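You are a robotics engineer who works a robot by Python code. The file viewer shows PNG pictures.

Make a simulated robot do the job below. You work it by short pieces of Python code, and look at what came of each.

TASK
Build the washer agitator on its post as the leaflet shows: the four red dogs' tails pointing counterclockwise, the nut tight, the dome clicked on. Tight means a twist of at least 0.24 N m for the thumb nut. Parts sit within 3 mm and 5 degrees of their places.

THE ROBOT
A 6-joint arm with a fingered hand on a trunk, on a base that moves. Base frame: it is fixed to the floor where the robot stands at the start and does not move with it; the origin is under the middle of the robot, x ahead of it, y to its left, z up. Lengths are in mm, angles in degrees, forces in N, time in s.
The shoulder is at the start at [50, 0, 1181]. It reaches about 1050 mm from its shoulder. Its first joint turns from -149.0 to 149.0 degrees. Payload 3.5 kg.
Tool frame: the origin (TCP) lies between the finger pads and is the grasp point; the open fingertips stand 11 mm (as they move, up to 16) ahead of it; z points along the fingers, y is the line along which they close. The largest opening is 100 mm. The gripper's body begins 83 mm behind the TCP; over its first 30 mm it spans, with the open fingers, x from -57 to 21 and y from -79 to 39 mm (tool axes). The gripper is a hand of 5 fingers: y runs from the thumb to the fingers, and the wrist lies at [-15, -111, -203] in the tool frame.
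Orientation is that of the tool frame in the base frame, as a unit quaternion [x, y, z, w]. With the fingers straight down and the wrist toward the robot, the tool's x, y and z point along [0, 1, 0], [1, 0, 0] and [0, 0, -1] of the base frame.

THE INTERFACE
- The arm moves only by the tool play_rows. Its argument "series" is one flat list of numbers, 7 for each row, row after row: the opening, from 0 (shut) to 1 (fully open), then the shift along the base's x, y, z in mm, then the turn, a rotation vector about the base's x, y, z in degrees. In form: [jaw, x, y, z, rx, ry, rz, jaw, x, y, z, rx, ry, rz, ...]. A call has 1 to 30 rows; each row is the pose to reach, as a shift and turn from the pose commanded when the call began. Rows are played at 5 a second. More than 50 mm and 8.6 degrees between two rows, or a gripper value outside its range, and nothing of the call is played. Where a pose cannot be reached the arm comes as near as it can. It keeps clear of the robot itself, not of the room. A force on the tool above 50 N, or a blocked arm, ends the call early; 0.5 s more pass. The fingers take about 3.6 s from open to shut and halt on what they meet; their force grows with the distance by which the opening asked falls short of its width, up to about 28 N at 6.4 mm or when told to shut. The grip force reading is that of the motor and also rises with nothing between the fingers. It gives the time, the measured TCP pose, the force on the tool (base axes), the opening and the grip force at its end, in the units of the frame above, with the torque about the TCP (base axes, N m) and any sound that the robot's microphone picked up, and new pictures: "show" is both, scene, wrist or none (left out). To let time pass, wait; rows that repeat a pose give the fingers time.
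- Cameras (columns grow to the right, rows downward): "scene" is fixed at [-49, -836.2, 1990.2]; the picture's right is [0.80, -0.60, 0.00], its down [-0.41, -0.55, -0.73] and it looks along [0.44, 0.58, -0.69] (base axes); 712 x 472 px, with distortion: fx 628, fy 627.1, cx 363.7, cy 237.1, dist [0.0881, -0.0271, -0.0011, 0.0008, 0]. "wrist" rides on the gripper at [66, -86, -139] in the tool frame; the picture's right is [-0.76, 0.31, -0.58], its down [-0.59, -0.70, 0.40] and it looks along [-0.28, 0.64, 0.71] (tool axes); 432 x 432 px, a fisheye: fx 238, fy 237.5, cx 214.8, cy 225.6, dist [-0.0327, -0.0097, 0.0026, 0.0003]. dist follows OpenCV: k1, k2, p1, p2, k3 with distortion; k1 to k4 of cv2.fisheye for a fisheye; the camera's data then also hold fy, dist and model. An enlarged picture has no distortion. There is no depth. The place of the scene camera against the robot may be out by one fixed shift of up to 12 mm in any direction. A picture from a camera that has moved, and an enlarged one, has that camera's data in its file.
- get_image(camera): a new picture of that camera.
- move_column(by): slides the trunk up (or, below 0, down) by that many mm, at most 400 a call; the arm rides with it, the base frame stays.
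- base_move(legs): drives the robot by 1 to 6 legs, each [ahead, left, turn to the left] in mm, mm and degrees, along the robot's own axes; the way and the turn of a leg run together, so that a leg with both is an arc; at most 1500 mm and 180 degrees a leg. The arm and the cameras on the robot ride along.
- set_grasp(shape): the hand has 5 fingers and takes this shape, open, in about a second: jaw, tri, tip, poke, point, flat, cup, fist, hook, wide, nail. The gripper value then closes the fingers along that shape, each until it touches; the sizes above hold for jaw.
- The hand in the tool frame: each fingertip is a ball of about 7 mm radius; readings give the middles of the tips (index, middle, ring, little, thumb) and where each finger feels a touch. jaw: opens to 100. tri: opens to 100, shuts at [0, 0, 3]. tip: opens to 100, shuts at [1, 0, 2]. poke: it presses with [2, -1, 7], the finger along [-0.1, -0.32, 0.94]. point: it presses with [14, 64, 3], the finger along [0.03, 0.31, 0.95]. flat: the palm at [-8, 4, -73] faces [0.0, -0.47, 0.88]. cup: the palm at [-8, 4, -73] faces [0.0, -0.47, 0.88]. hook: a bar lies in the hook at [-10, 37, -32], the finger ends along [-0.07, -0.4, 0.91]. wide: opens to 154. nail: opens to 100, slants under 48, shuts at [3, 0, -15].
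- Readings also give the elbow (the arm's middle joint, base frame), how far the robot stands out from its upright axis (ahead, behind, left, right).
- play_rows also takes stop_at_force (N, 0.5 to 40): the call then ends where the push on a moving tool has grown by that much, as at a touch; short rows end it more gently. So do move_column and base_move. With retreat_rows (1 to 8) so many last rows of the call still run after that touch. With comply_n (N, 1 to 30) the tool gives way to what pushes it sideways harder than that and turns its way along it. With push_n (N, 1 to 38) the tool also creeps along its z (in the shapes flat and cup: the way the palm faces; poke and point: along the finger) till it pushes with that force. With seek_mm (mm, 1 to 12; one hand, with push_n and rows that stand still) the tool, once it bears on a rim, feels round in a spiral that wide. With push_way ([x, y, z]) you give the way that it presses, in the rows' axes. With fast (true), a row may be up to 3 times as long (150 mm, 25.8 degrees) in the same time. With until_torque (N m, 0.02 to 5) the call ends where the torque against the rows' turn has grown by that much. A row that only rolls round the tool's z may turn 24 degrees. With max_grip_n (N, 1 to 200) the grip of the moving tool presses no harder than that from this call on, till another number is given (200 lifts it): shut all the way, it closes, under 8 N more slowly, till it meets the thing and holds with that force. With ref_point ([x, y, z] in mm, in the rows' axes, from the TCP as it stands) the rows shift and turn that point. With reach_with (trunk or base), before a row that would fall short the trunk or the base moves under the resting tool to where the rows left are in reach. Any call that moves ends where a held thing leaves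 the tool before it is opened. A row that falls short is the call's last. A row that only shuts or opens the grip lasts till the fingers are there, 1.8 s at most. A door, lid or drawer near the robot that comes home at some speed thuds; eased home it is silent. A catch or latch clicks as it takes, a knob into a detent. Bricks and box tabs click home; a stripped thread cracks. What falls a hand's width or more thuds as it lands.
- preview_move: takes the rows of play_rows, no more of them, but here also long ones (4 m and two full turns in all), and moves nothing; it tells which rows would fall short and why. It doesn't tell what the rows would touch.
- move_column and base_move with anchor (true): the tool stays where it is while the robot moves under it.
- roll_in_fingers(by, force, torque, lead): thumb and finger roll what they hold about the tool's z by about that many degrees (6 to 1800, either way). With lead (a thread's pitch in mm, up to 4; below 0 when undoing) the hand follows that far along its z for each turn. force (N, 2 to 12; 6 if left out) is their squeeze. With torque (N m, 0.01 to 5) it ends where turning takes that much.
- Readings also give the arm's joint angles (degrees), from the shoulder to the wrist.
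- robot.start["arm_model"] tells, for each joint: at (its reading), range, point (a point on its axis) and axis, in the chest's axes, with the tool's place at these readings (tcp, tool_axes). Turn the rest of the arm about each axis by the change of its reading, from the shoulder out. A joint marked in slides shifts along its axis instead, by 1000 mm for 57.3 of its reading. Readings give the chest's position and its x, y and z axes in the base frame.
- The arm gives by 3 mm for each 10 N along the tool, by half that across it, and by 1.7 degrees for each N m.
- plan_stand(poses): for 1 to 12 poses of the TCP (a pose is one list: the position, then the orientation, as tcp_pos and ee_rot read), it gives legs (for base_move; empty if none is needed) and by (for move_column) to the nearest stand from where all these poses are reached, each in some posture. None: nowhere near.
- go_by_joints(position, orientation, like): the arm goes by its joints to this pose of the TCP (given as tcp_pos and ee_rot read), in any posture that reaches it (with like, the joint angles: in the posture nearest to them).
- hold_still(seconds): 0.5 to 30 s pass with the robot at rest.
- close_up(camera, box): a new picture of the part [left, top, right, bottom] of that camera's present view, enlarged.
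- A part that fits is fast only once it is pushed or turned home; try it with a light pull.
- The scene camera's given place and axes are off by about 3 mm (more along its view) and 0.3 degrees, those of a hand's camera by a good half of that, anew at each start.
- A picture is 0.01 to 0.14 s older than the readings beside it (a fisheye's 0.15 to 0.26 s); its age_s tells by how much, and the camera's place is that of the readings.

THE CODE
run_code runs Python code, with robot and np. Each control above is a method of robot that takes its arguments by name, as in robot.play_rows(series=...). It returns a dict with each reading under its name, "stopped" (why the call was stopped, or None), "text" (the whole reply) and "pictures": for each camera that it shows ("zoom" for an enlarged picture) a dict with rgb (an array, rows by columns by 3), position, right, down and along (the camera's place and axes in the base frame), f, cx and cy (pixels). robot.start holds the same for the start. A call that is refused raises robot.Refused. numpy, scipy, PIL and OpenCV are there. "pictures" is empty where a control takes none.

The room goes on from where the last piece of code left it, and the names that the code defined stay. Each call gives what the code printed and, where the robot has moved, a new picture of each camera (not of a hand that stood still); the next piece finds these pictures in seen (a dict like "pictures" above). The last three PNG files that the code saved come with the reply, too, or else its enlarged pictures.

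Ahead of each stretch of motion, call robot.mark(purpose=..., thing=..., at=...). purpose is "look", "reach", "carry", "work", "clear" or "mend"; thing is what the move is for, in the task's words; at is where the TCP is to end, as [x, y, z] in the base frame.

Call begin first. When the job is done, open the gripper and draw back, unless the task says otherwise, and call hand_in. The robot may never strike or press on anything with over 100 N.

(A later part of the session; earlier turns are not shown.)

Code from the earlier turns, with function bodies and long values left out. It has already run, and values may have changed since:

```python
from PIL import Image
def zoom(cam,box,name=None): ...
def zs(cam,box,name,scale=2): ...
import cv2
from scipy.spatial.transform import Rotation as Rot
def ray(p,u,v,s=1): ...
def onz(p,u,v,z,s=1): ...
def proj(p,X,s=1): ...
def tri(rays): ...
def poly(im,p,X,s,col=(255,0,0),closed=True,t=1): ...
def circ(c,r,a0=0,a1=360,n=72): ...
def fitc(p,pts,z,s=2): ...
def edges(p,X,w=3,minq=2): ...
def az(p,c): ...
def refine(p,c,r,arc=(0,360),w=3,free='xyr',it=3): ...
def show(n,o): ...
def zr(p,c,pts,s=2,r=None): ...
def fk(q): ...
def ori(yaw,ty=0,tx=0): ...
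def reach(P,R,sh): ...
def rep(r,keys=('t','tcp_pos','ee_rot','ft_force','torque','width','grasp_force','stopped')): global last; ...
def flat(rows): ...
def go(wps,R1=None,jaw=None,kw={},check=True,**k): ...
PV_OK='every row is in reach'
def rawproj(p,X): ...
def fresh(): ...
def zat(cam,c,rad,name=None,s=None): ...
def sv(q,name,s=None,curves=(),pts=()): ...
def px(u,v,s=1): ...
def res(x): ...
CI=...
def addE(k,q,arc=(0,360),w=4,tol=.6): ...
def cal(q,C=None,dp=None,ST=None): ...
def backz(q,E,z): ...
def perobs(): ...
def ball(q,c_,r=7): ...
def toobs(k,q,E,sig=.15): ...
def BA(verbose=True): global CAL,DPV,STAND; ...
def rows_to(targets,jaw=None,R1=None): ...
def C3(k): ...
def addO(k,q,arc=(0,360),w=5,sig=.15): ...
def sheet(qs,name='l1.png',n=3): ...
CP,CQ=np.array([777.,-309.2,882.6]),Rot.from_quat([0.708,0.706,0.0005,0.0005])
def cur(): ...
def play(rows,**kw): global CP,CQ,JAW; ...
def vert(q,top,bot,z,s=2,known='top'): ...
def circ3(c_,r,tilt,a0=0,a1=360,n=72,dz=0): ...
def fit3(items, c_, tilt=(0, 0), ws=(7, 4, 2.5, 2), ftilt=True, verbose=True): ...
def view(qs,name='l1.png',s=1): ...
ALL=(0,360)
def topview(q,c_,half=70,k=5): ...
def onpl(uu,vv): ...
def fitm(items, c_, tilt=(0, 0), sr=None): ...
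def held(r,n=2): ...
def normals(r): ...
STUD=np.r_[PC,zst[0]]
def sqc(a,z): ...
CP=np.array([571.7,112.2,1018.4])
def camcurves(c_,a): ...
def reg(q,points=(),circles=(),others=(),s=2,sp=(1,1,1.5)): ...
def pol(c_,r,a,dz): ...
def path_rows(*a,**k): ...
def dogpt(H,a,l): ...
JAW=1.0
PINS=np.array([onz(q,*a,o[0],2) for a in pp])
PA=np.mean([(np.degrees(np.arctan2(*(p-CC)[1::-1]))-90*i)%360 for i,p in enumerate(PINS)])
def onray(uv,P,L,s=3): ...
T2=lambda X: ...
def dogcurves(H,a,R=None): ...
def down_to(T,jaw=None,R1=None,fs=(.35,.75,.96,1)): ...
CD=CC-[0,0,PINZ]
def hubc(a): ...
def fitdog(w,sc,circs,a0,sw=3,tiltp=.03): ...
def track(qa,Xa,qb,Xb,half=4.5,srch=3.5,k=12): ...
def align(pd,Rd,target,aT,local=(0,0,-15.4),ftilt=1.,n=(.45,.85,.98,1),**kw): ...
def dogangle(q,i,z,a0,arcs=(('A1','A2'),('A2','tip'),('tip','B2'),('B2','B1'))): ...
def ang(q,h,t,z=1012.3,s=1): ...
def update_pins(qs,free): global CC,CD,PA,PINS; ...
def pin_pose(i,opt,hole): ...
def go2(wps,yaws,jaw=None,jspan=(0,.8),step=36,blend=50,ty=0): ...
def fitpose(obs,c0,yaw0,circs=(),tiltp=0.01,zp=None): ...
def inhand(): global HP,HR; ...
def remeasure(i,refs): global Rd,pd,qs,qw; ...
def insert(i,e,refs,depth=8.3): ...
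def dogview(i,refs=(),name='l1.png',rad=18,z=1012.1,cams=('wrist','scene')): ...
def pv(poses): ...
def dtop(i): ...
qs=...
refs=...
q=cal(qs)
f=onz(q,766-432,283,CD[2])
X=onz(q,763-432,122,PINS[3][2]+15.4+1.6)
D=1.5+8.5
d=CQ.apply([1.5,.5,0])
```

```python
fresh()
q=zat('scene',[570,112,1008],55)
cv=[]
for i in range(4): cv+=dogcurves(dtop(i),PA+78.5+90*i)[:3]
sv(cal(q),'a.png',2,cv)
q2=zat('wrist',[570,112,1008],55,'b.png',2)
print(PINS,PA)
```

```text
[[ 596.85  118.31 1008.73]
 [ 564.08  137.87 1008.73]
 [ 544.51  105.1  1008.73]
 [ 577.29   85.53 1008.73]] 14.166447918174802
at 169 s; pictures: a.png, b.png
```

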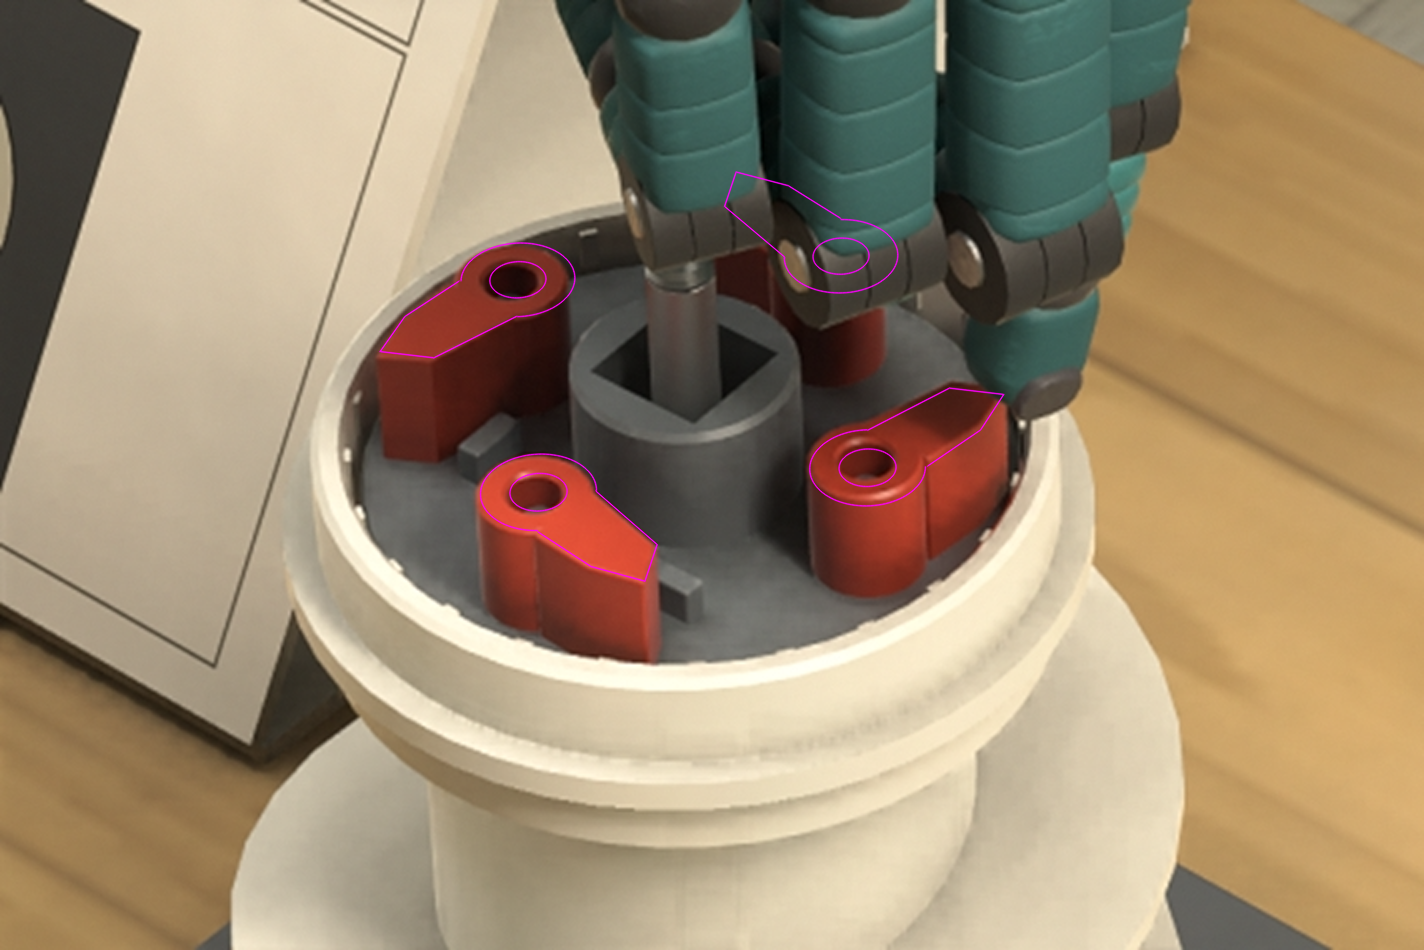

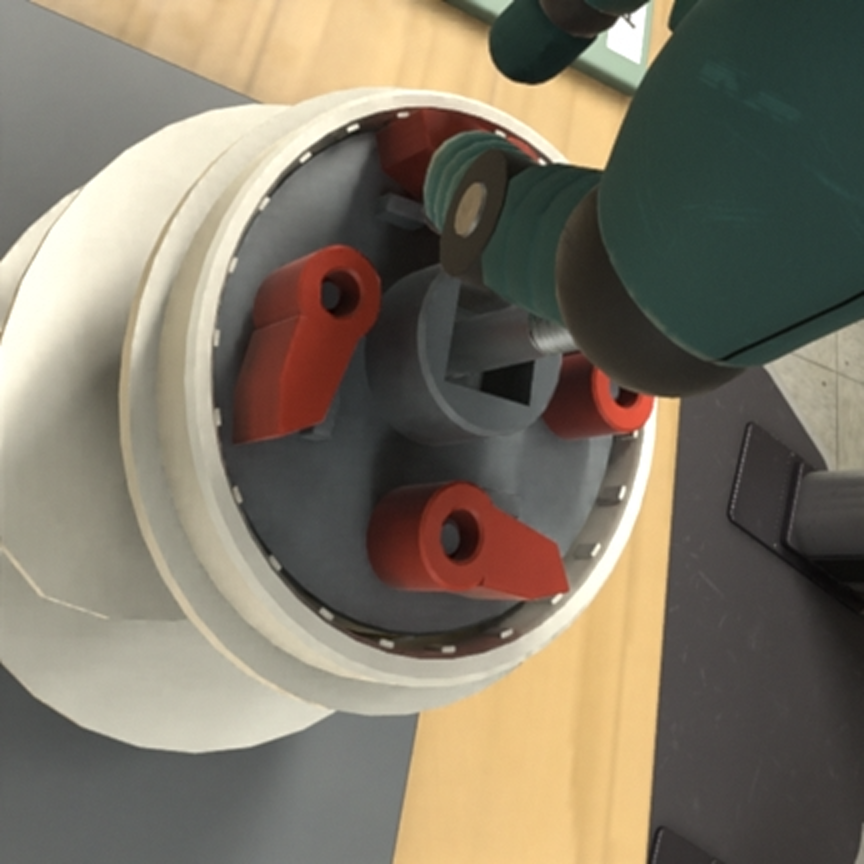

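```python
print({k:(C3(k).round(1),CI[k] if k in CI else None) for k in ('blue_o','blue_h','nut','dome_t','dome_k')})
q=zat('scene',[666.4,-277.8,880],50); 
sv(cal(q),'a.png',2,[circ([666.4,-277.8,875.2],33.65),circ([666.4,-277.8,885],13),circ([666.4,-277.8,885],4.65)])
q=zat('scene',[560.5,-280.4,885],40); 
sv(cal(q),'b.png',2,[circ([560.5,-280.4,891.2],15.5),circ([560.5,-280.4,891.2],4.25)])
q=zat('scene',[751.9,-199.8,915],80); 
sv(cal(q),'c.png',2,[circ([751.9,-199.8,871.3],47.5),circ([751.9,-199.8,953.8],11.9)])
```

```text
{'blue_o': (array([ 666.4, -277.8,  875.2]), ['blue', np.float64(875.152064500779), np.float64(33.65800579379785)]), 'blue_h': (array([ 666.4, -277.8,  885. ]), ['blue', np.float64(885.0484334337218), np.float64(4.722786337916177)]), 'nut': (array([ 560.5, -280.4,  891.2]), ['nut', np.float64(891.2323411464475), np.float64(4.241037809415299)]), 'dome_t': (array([ 751.9, -199.8,  937.8]), ['dome', np.float64(937.7820555230464), np.float64(41.82120466163223)]), 'dome_k': (array([ 751.9, -199.8,  953.8]), ['dome', np.float64(953.7591204407031), np.float64(11.908001026814024)])}
at 169 s; pictures: a.png, b.png, c.png
```

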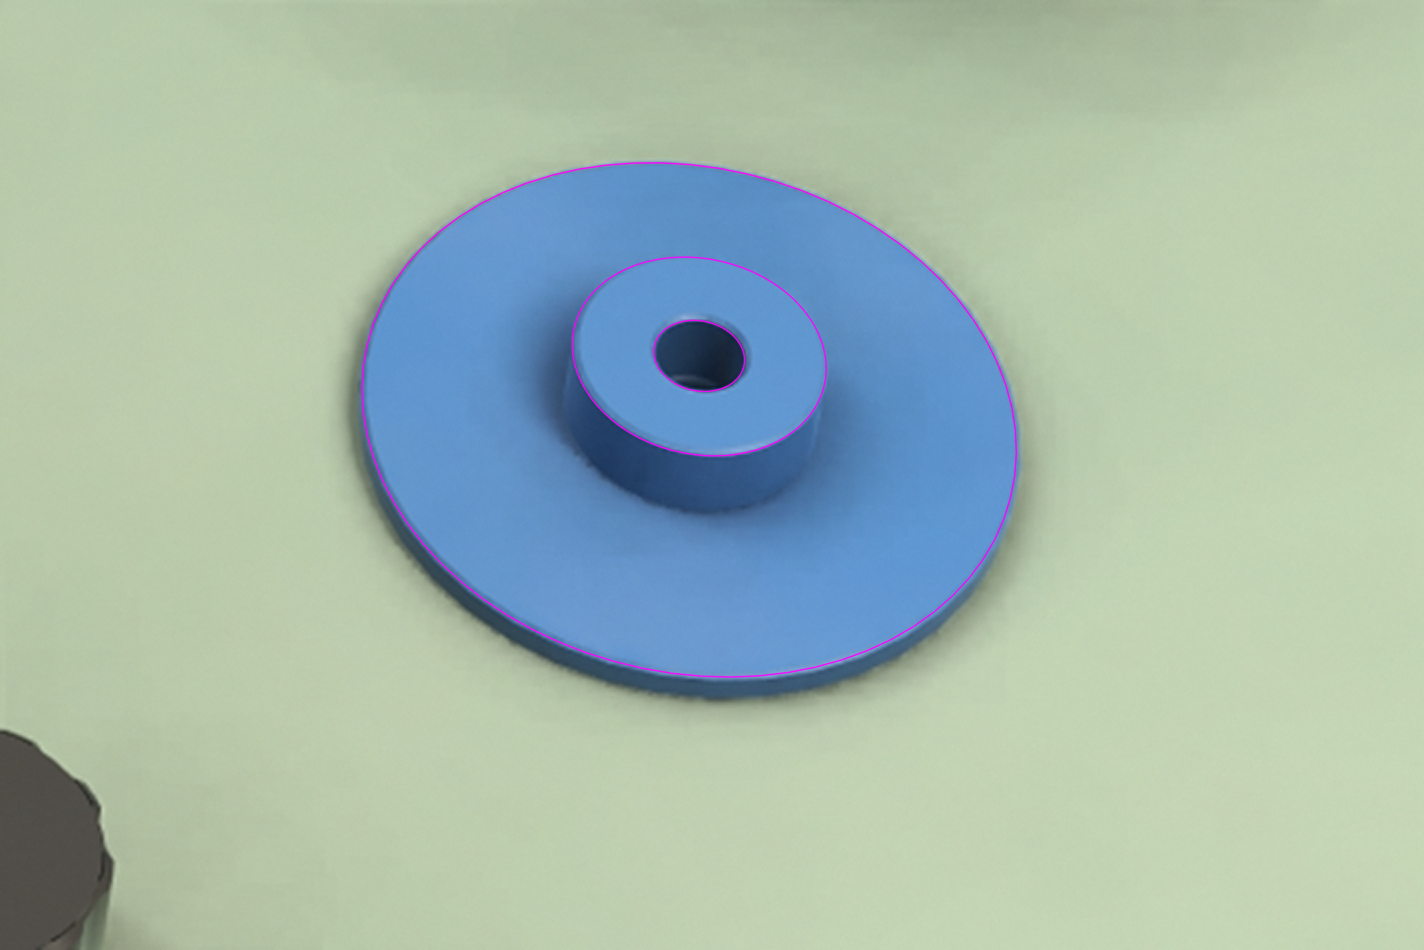

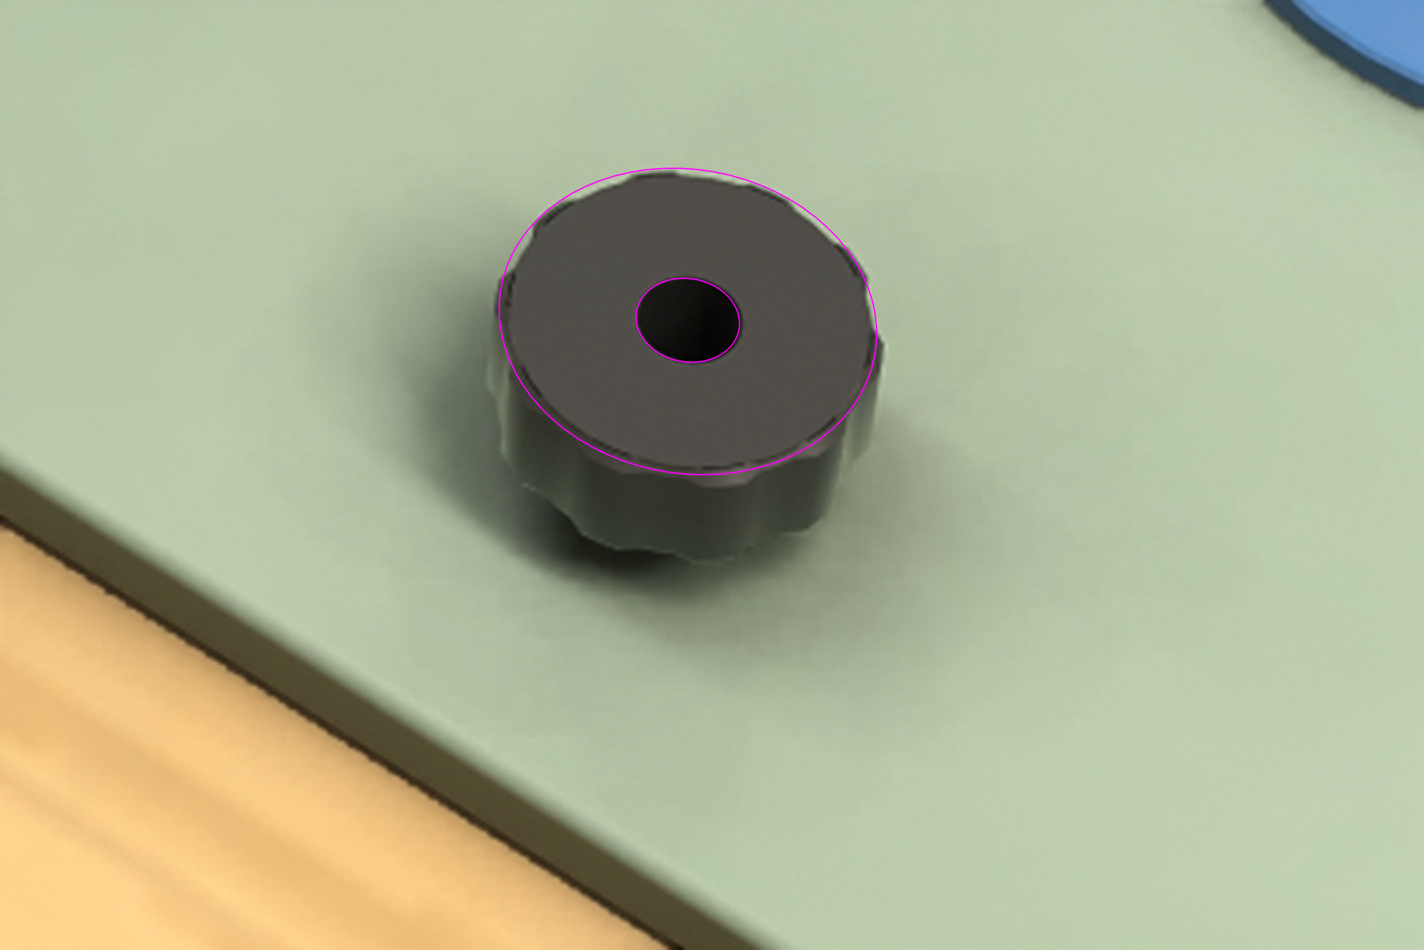

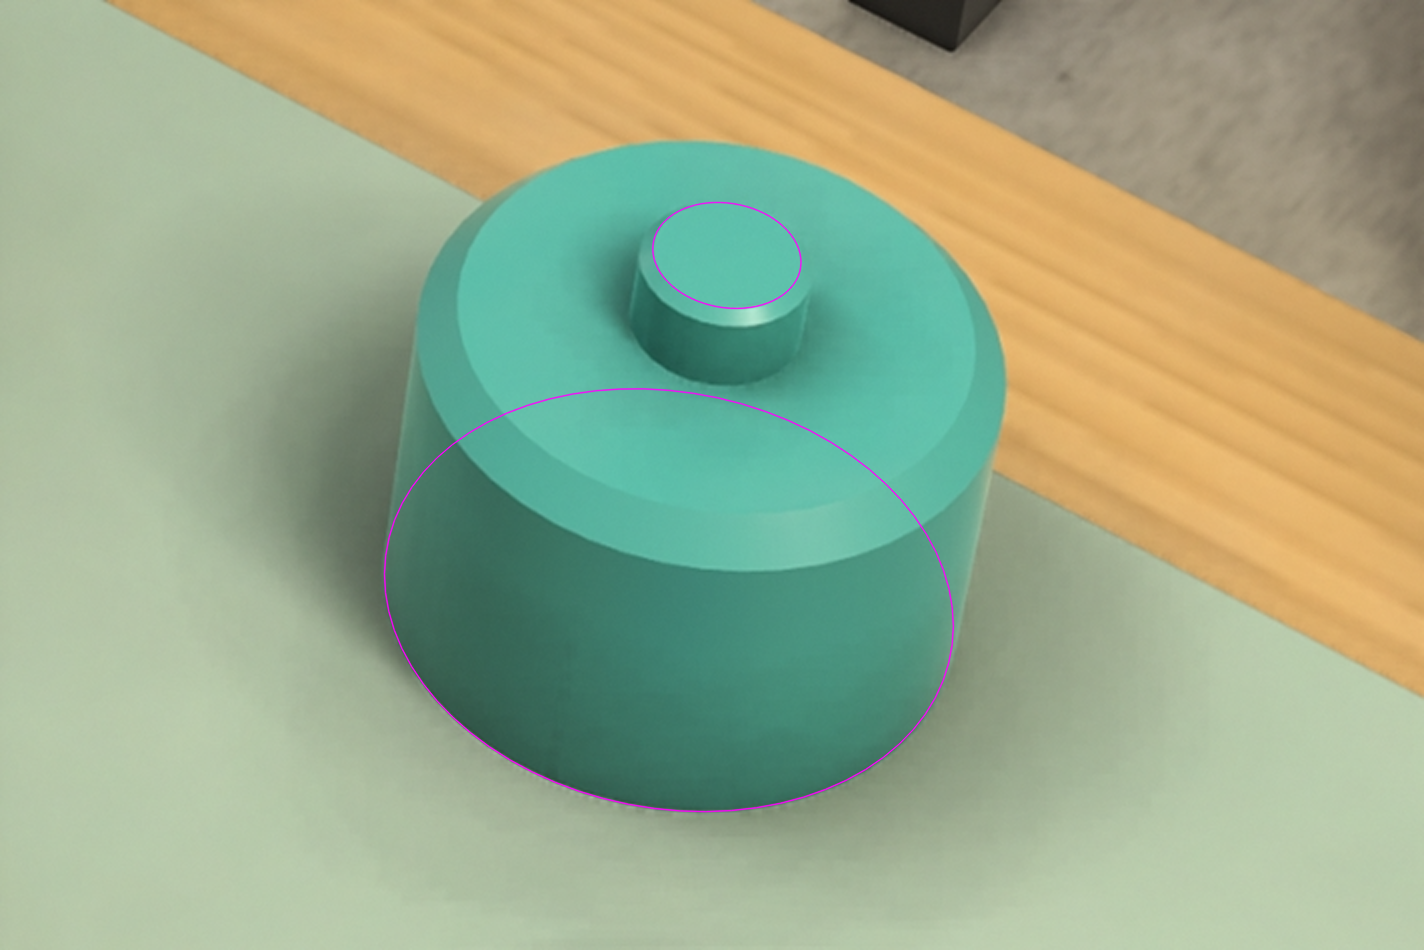

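```python
B=C3('blue_h')
robot.mark(purpose='reach',thing='blue disc',at=[float(B[0]),float(B[1]),886.5])
r=go2([[CP[0]+1,CP[1]-3,1095],[B[0]-10,B[1]+10,1020],[B[0],B[1],950],[B[0],B[1],915]],[-85,-22,-15,-15],step=40,blend=28)
r=robot.set_grasp(shape='tri'); JAW=1.0; rep(r)
fresh()
qb=zat('wrist',B,48); 
sv(cal(qb),'a.png',2,[circ([B[0],B[1],875.2],33.65),circ(B,13),circ(B,4.65)])
q=zat('scene',[570,112,1008],55)
cv=[]
for i in range(4): cv+=dogcurves(dtop(i),PA+78.5+90*i)[:3]
sv(cal(q),'b.png',2,cv)
q=zat('scene',[600,400,990],210,'c.png',2)
```

```text
t: 173.2; tcp_pos: [666.6, -277.5, 915.2]; ee_rot: [0.794, 0.608, 0.0, 0.002]; ft_force: [0.8, -0.4, -0.5]; torque: [0.01, -0.01, -0.01]; width: 13.4; grasp_force: 0.0; fingertips: [[0.9, 13.0, 3.3], [-8.0, -12.5, -33.8], [-22.6, -16.6, -41.2], [-32.7, -17.1, -48.8], [0.7, -13.5, 3.1]]
t: 174.1; tcp_pos: [665.5, -277.1, 914.7]; ee_rot: [0.794, 0.608, 0.0, 0.002]; ft_force: [0.4, 0.1, 0.7]; torque: [-0.02, 0.0, 0.02]; width: 98.1; grasp_force: 0.1; fingertips: [[8.0, 55.0, -0.4], [-8.9, 52.5, 3.9], [-22.6, -16.6, -41.2], [-32.7, -17.1, -48.8], [-0.3, -56.1, 2.3]]
at 174 s; pictures: scene, wrist, a.png, b.png, c.png
```

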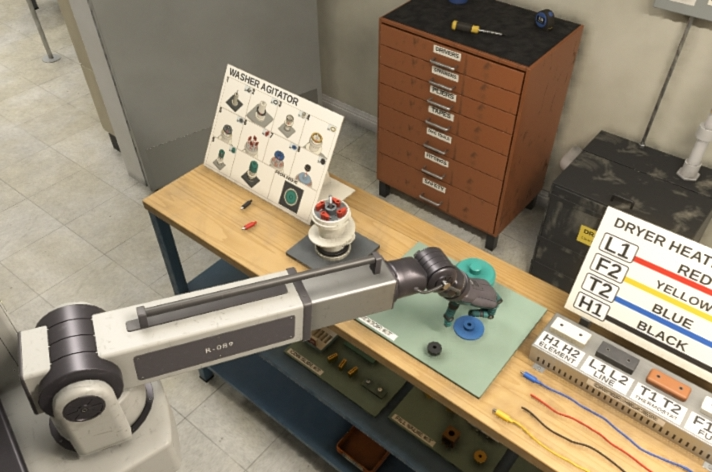

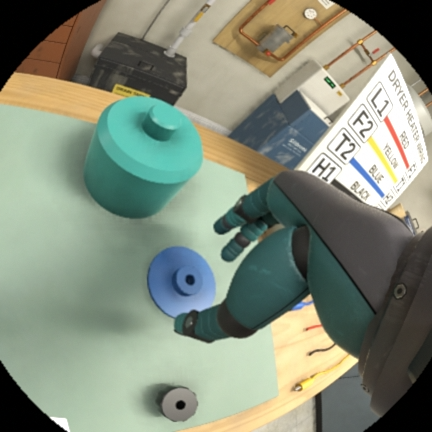

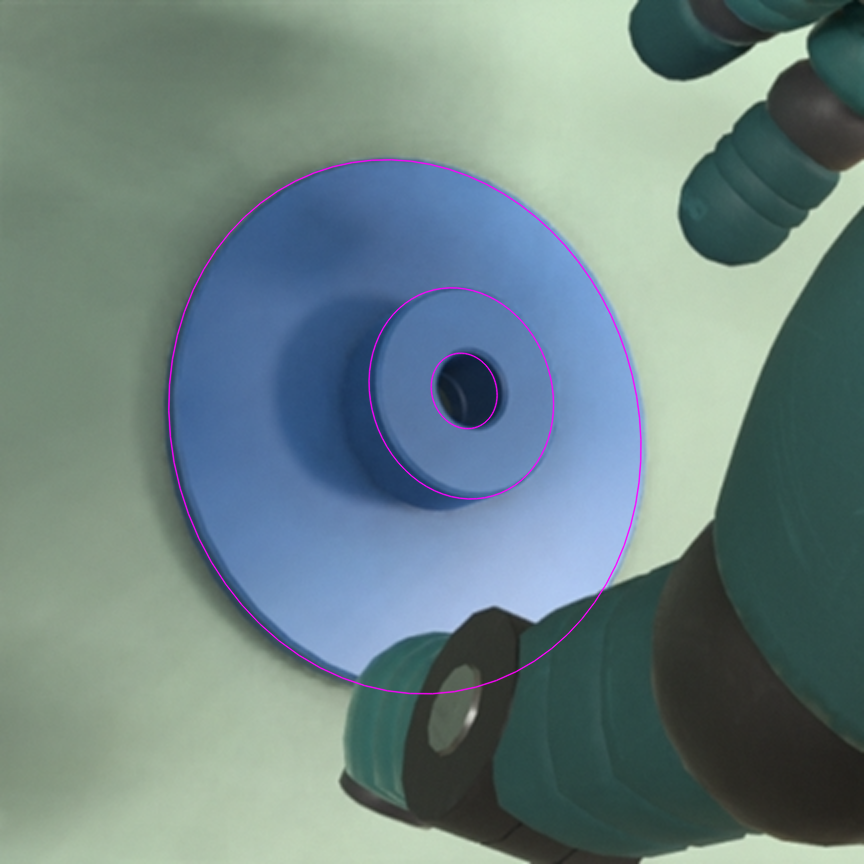

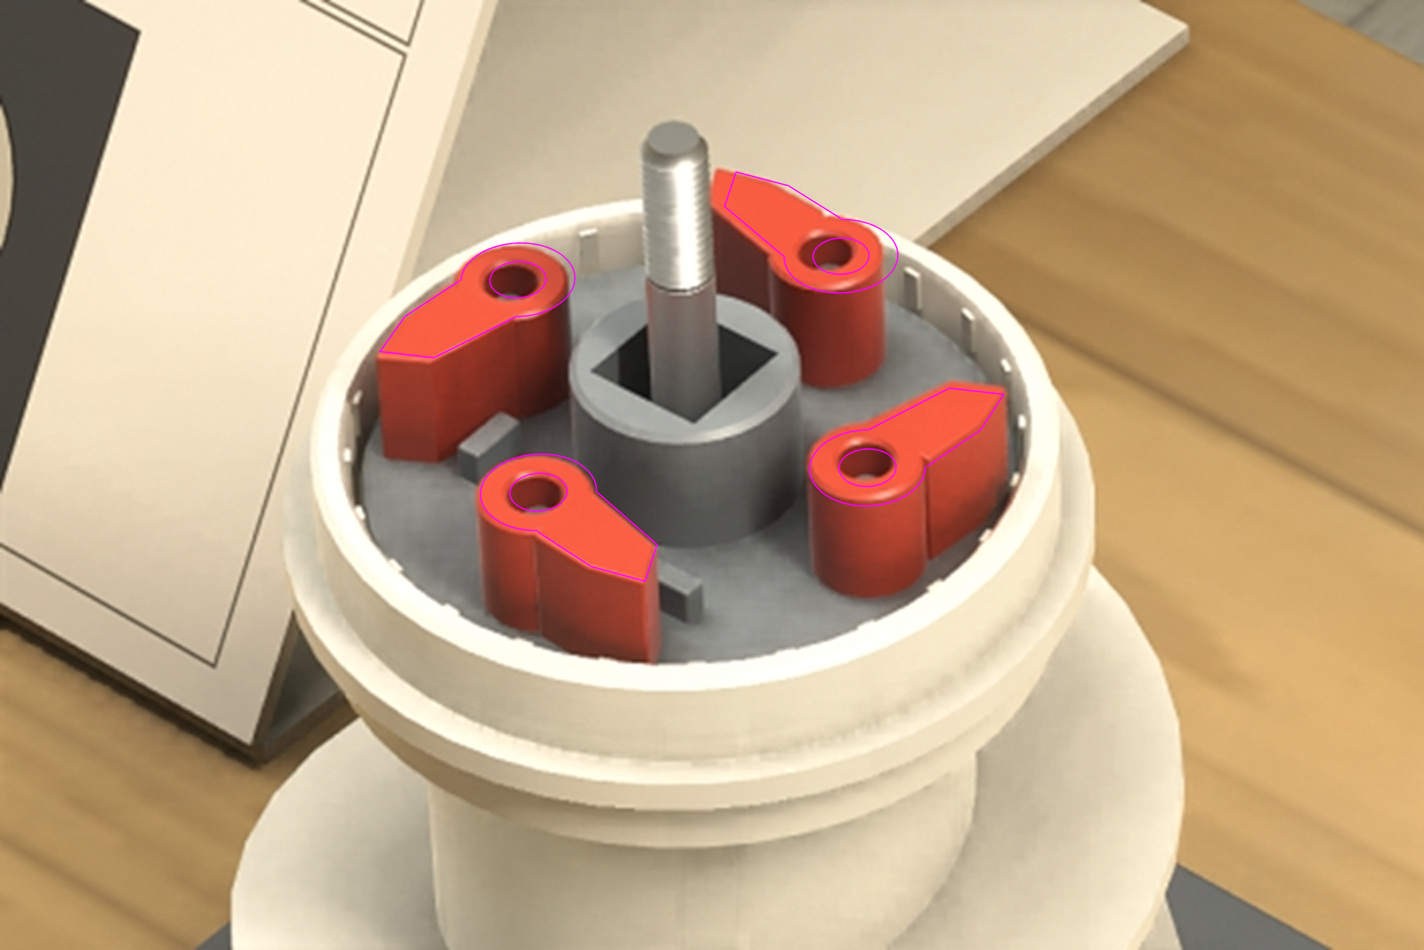

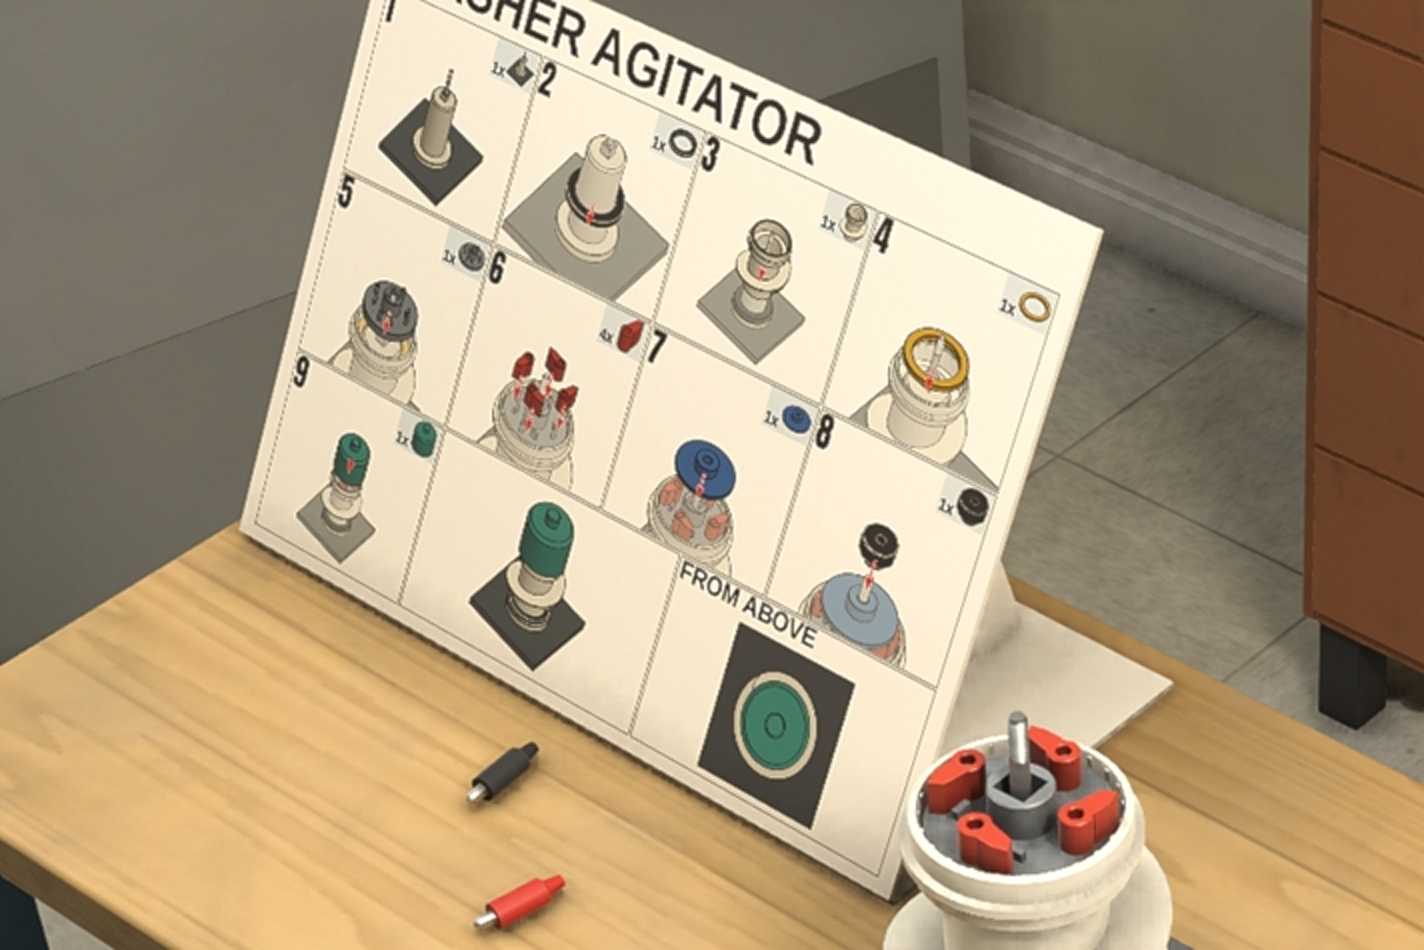

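```python
ims=[]
for i in range(4):
    a=PA+90*i+78.5; pe=np.r_[PINS[i][:2],1012.1]; m=dogpt(pe,a,[7,0,0]); rad=18
    q=zat('scene',m,26)
    im=topview(cal(q),m,rad,14).copy()
    for X in dogcurves(pe,a)[:3]: cv2.polylines(im,[np.round(np.c_[(m[1]-X[:,1]+rad)*14,(m[0]-X[:,0]+rad)*14]).astype(np.int32)],False,(255,0,255),1,cv2.LINE_AA)
    ims.append(im)
Image.fromarray(np.vstack([np.hstack(ims[:2]),np.hstack(ims[2:])])).save('a.png')
```

```text
at 174 s; pictures: a.png
```

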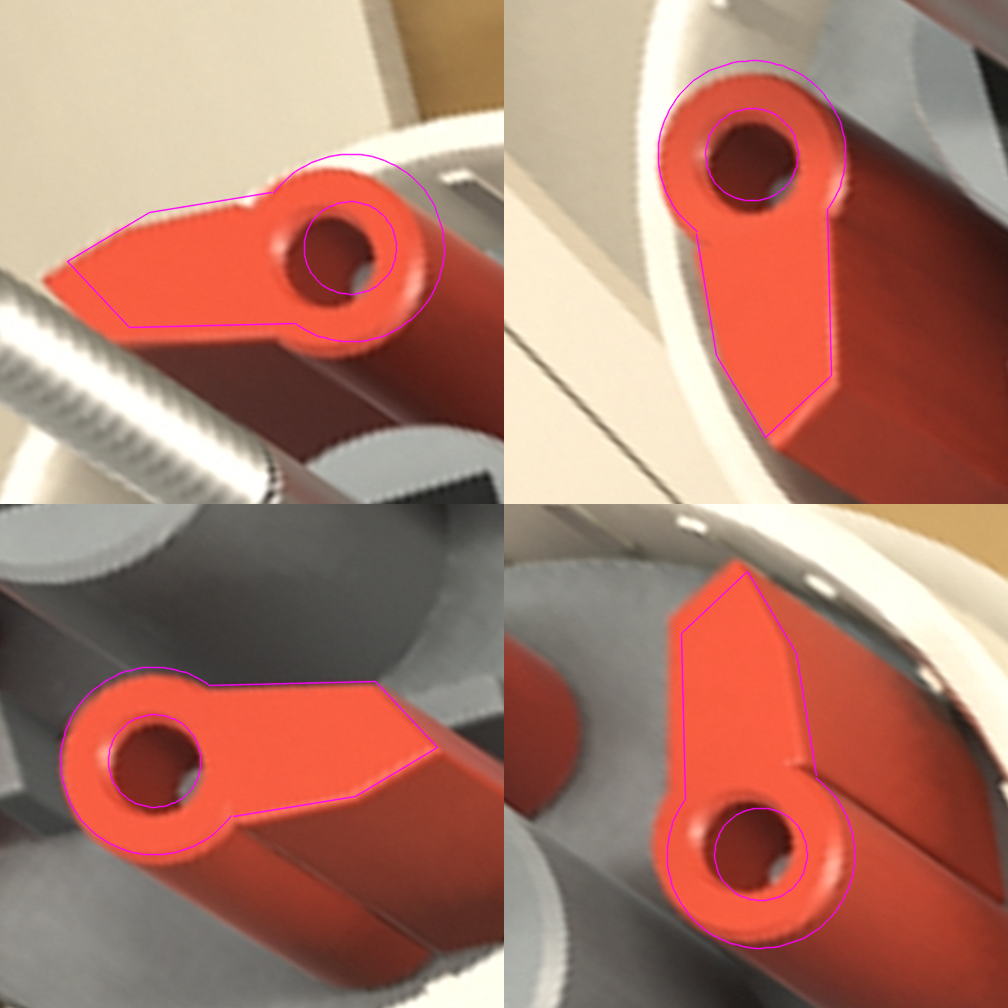

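```python
c,r_,m,E=refine(cal(qb),[B[0],B[1],875.2],33.65,(-110,110),6,'xy'); print(c,m)
c2,r2,m,E=refine(cal(qb),B,4.7,ALL,5,'xyr'); print(c2,r2,m)
off=c2[:2]-np.array(last['tcp_pos'])[:2]; print('hub - tcp (camera)',off, 'CP',CP, 'B-CP',B-CP)
print(cal(qb)['position']-Rot.from_quat(last['ee_rot']).apply([66,-86,-139]))
```

```text
[ 666.99 -278.31  875.2 ] 0.11657585364264733
[ 666.7  -278.55  885.05] 4.679701328095678 0.04285638945237569
hub - tcp (camera) [ 1.2  -1.45] CP [ 666.47 -277.7   915.05] B-CP [ -0.04  -0.07 -30.  ]
[ 665.34 -278.17  916.21]
at 174 s; pictures: none, as the robot has not moved
```

```python
T=np.array([CP[0]+.7,CP[1],886.8]); d=T-CP
rv=list(np.degrees((ori(-15)*CQ.inv()).as_rotvec()))
n=10
rows=[[1-(1-.34)*(k+1)/n,d[0]*(k+1)/n,d[1]*(k+1)/n,(d[2]+5)*(k+1)/n]+rv for k in range(n)]
rows+=[[.34,d[0],d[1],d[2]+2.5]+rv,[.34,d[0],d[1],d[2]+.6]+rv,[.34,d[0],d[1],d[2]]+rv]
r=play(rows,max_grip_n=10)
fresh(); q=zat('wrist',B,42,'a.png',2); q=zat('scene',B,42,'b.png',2)
```

```text
t: 176.9; tcp_pos: [667.9, -277.4, 885.8]; ee_rot: [0.794, 0.608, 0.0, 0.002]; ft_force: [0.2, 0.7, 0.0]; torque: [-0.02, -0.03, 0.0]; width: 34.3; grasp_force: 0.1; fingertips: [[7.1, 23.9, 3.3], [-9.1, 23.5, 3.7], [-24.0, -16.5, -40.9], [-32.7, -17.1, -48.8], [-0.1, -24.7, 3.3]]
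at 177 s; pictures: scene, wrist, a.png, b.png
```

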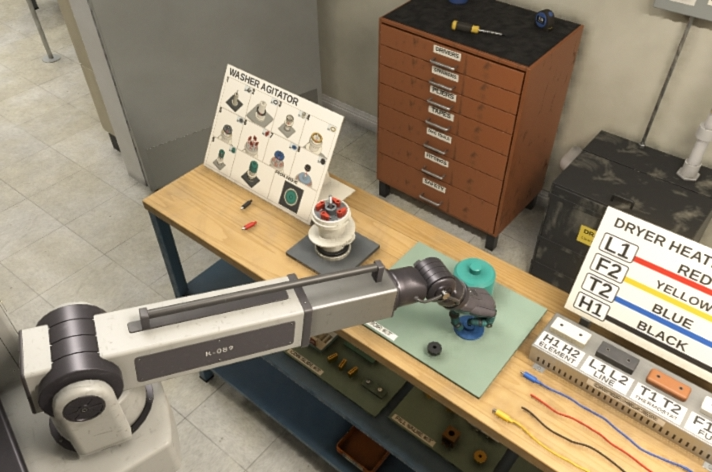

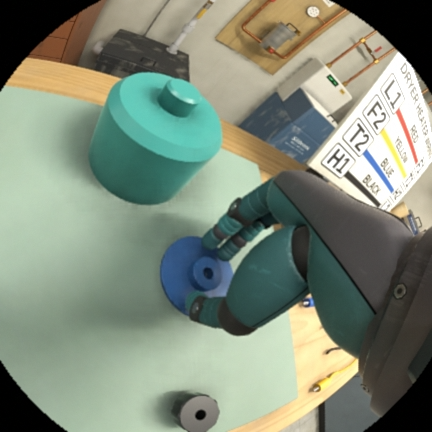

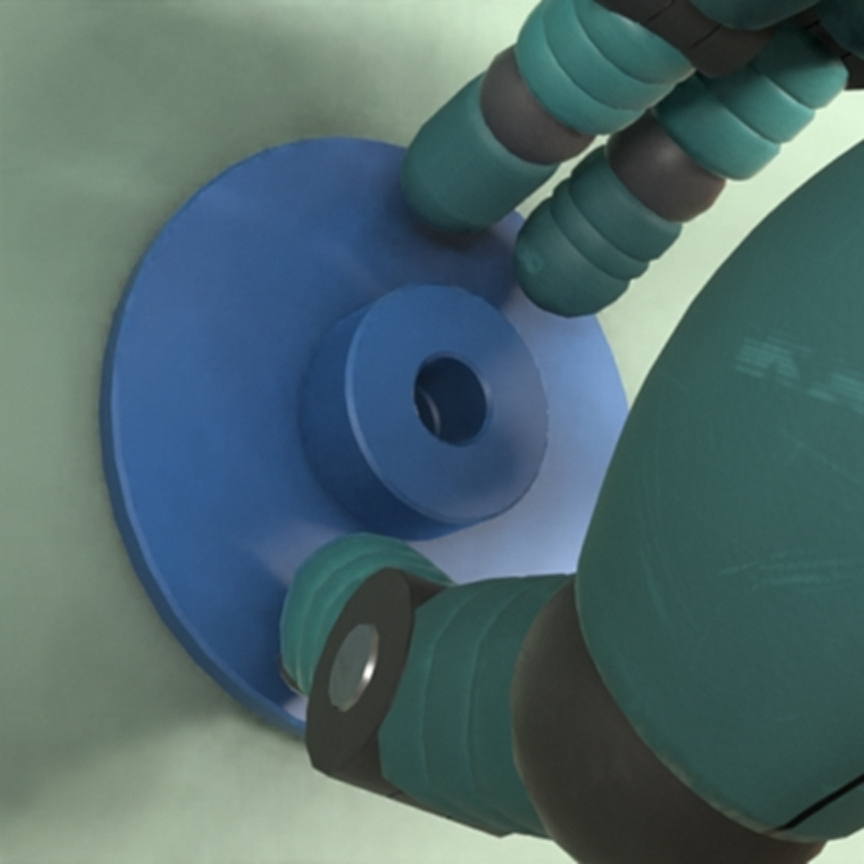

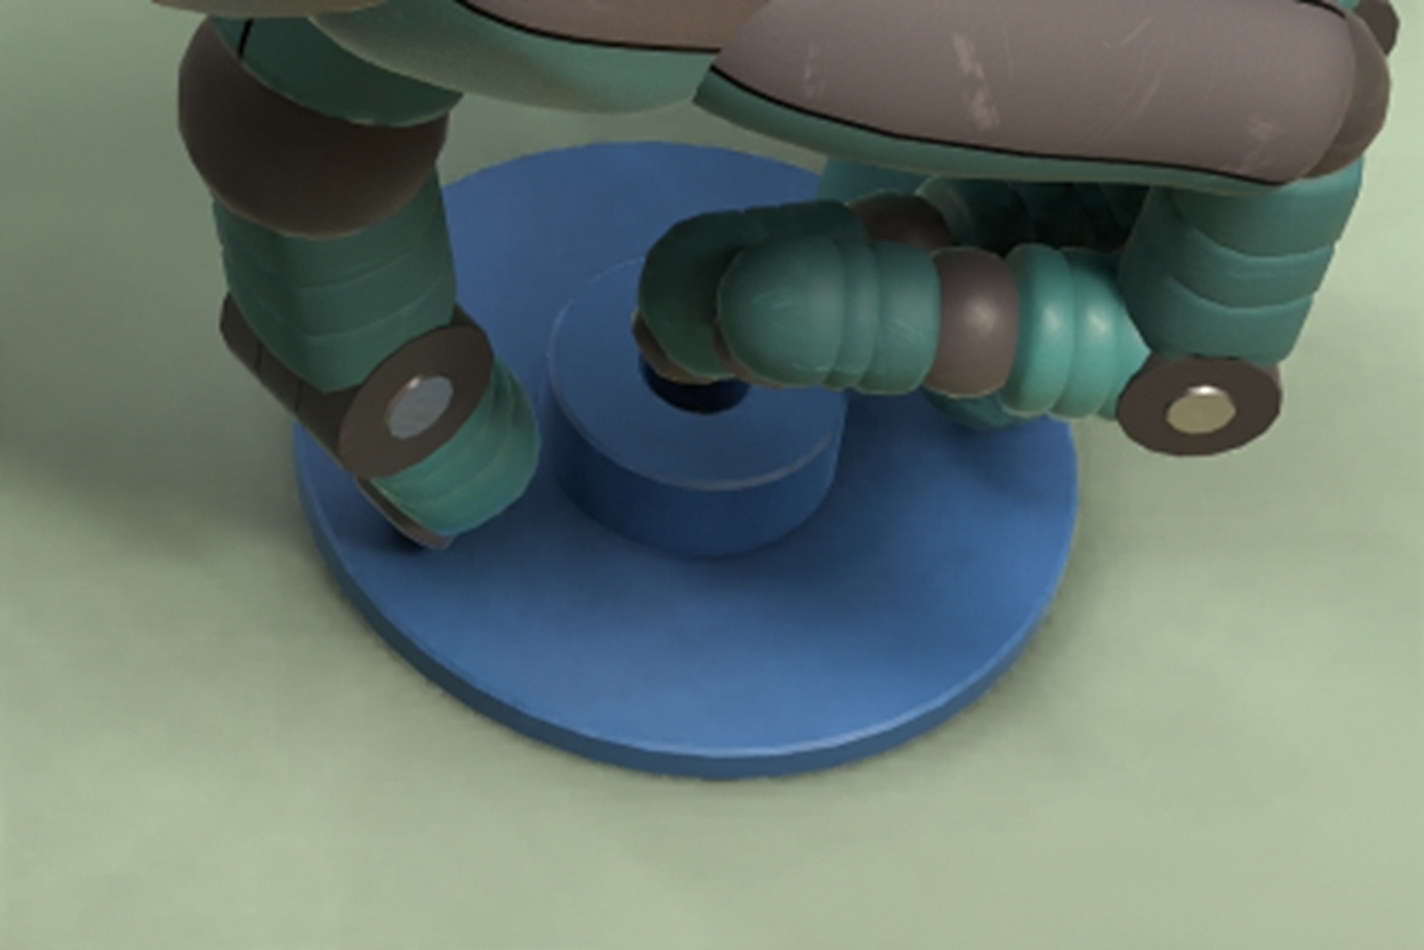

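```python
r=play([[.1,0,0,0,0,0,0]],max_grip_n=10)
print(held(r),r.get('touch'))
fresh(); q=zat('wrist',B,42); q2=zat('scene',B,42)
c,t=fit3([(q,33.65,-9.85,(-110,110)),(q,4.7,0,ALL),(q2,33.65,-9.85,(110,250))],B)
view([q],'a.png',2); view([q2],'b.png',2)
```

```text
t: 178.2; tcp_pos: [667.8, -277.4, 885.7]; ee_rot: [0.794, 0.608, 0.0, 0.002]; ft_force: [0.3, 0.1, -0.2]; mean force: [0.18, 0.21, 0.17]; torque: [0.0, 0.01, 0.04]; width: 21.3; grasp_force: 7.4; fingertips: [[8.2, 16.2, 3.9], [-9.9, 17.1, 3.0], [-23.0, -19.0, -48.2], [-31.5, -17.2, -57.4], [1.0, -17.0, 2.8]]; touch: [[3.9, 12.1, 4.3], [-7.9, 11.5, 3.1], -, -, [0.0, -11.8, 2.3]]
True [[3.9, 12.1, 4.3], [-7.9, 11.5, 3.1], None, None, [0.0, -11.8, 2.3]]
c [ 667.04 -278.97  884.12] tilt [ 5.7  -3.52] dr [-0.07  1.56 -2.1 ] med 0.11
at 178 s; pictures: scene, wrist, a.png, b.png
```

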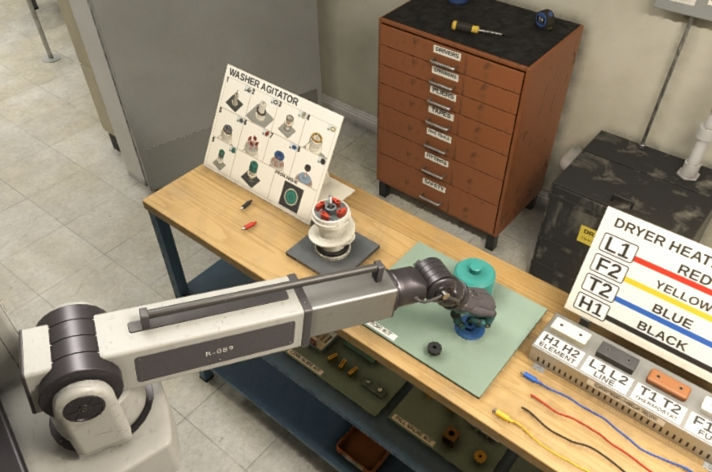

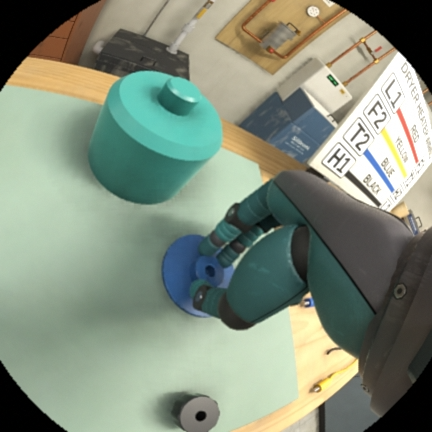

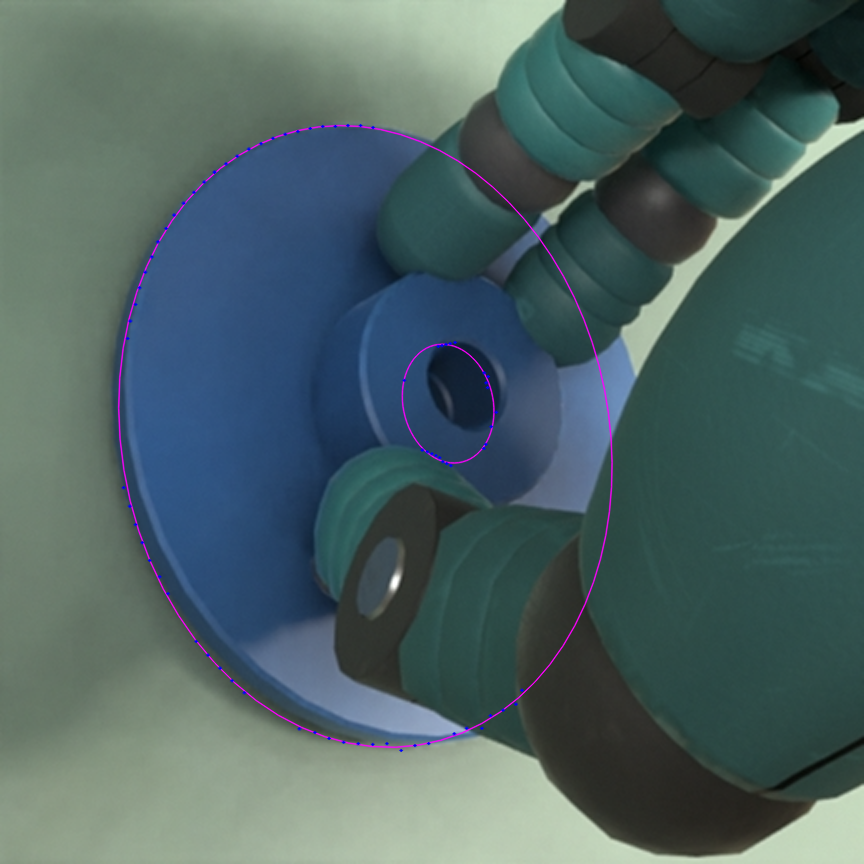

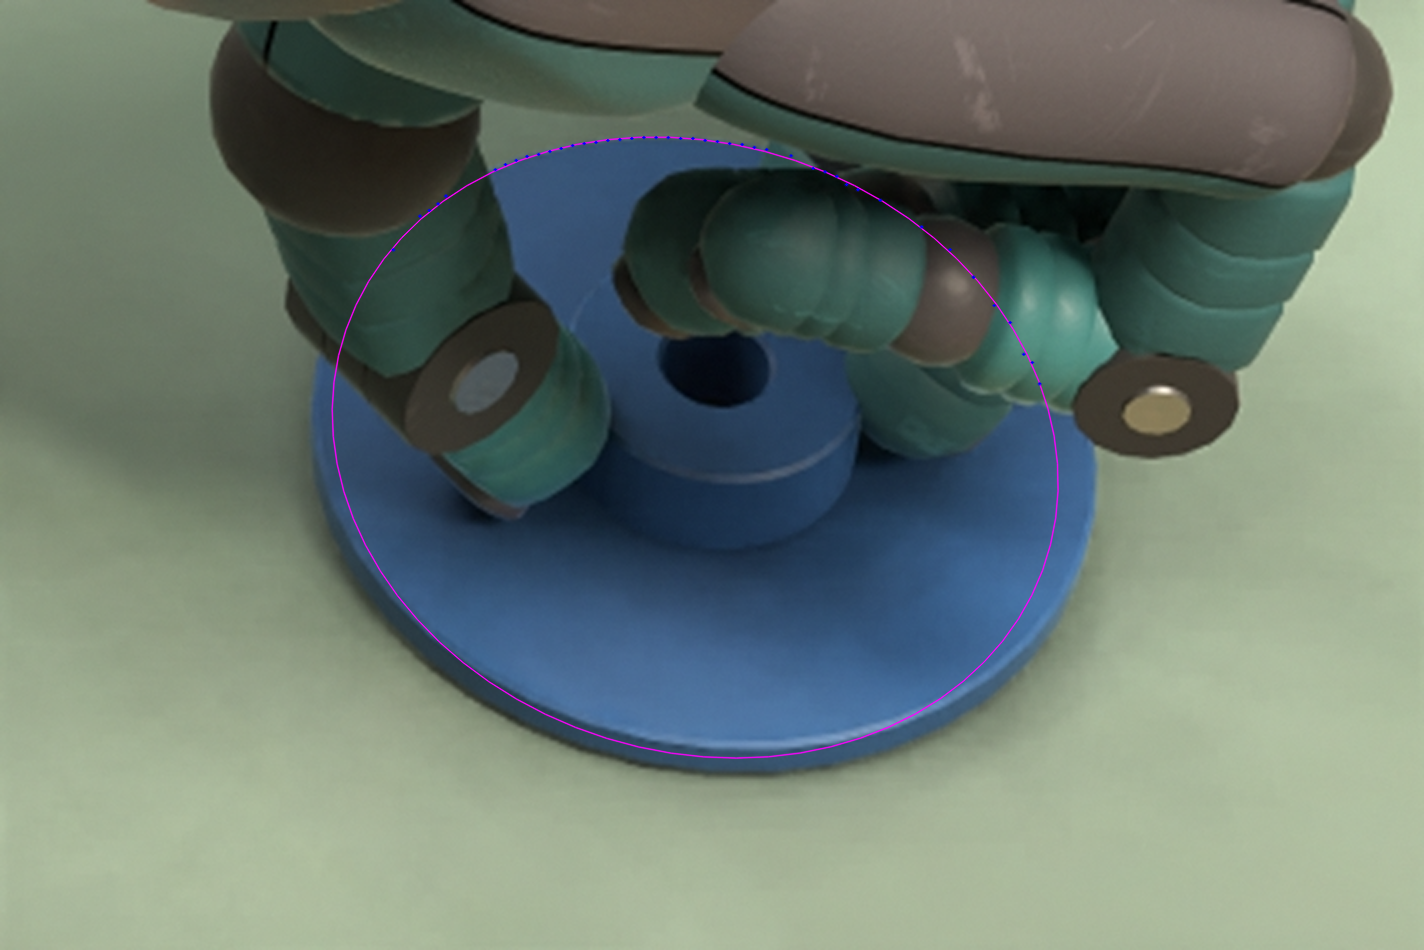

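```python
o=ori(-15).apply([-1.3,.7,0]); T=np.r_[STUD[:2]-o[:2],1071]
print(T,STUD)
robot.mark(purpose='carry',thing='blue disc',at=[float(T[0]),float(T[1]),1029])
rows=[[JAW,0,0,4,0,0,0],[JAW,0,0,14,0,0,0]]
P0=CP.copy(); CP=CP+[0,0,14]
rr=np.array(path_rows([[P0[0]-6,P0[1],985],[T[0]+20,T[1]-130,1090],[T[0],T[1],1088],T+[0,0,3]],ori(-15),None,step=36,blend=45)); CP=P0
rr[:,3]+=14; rows+=rr.tolist(); e=rr[-1].copy(); e[3]-=2; rows.append(e.tolist()); e[3]-=1; rows.append(e.tolist())
print(np.round(np.array(rows)[:,1:4]+CP))
t=robot.preview_move(series=flat(rows))['text']; assert PV_OK in t,t
r=play(rows)
fresh(); q=zat('wrist',[570,112,1035],62); q2=zat('scene',[570,112,1035],62)
H=np.r_[STUD[:2],CP[2]-1.2]
cv=[circ(H,4.7),circ(H,13),circ(H-[0,0,9.85],33.65),circ([569.7,112.1,1002.2],40)]+dogcurves(dtop(1),PA+78.5+90)[:3]+dogcurves(dtop(2),PA+78.5+180)[:3]
sv(cal(q),'a.png',2,cv); sv(cal(q2),'b.png',2,cv)
```

```text
[ 569.66  113.34 1071.  ] [ 570.    111.9  1047.93]
[[ 667. -278.  890.]
 [ 667. -278.  900.]
 [ 666. -278.  915.]
 [ 664. -278.  943.]
 [ 660. -269.  977.]
 [ 652. -243.  999.]
 [ 643. -211. 1012.]
 [ 634. -179. 1025.]
 [ 626. -147. 1038.]
 [ 617. -115. 1050.]
 [ 608.  -83. 1063.]
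 [ 599.  -51. 1076.]
 [ 591.  -18. 1085.]
 [ 585.   17. 1089.]
 [ 579.   52. 1089.]
 [ 574.   87. 1088.]
 [ 570.  110. 1084.]
 [ 570.  113. 1075.]
 [ 570.  113. 1074.]
 [ 570.  113. 1072.]
 [ 570.  113. 1071.]]
t: 183.5; tcp_pos: [570.0, 112.2, 1070.8]; ee_rot: [0.793, 0.609, 0.0, 0.001]; ft_force: [0.1, -0.1, 0.2]; torque: [-0.05, 0.02, -0.01]; width: 19.0; grasp_force: 6.8; fingertips: [[9.0, 15.8, 4.0], [-8.8, 17.1, 3.6], [-22.5, -19.2, -54.5], [-32.1, -17.2, -63.2], [0.5, -17.9, 2.8]]; touch: [[5.6, 11.8, 3.6], [-7.1, 11.9, 4.6], -, -, [-1.2, -11.5, 3.7]]
at 184 s; pictures: scene, wrist, a.png, b.png
```

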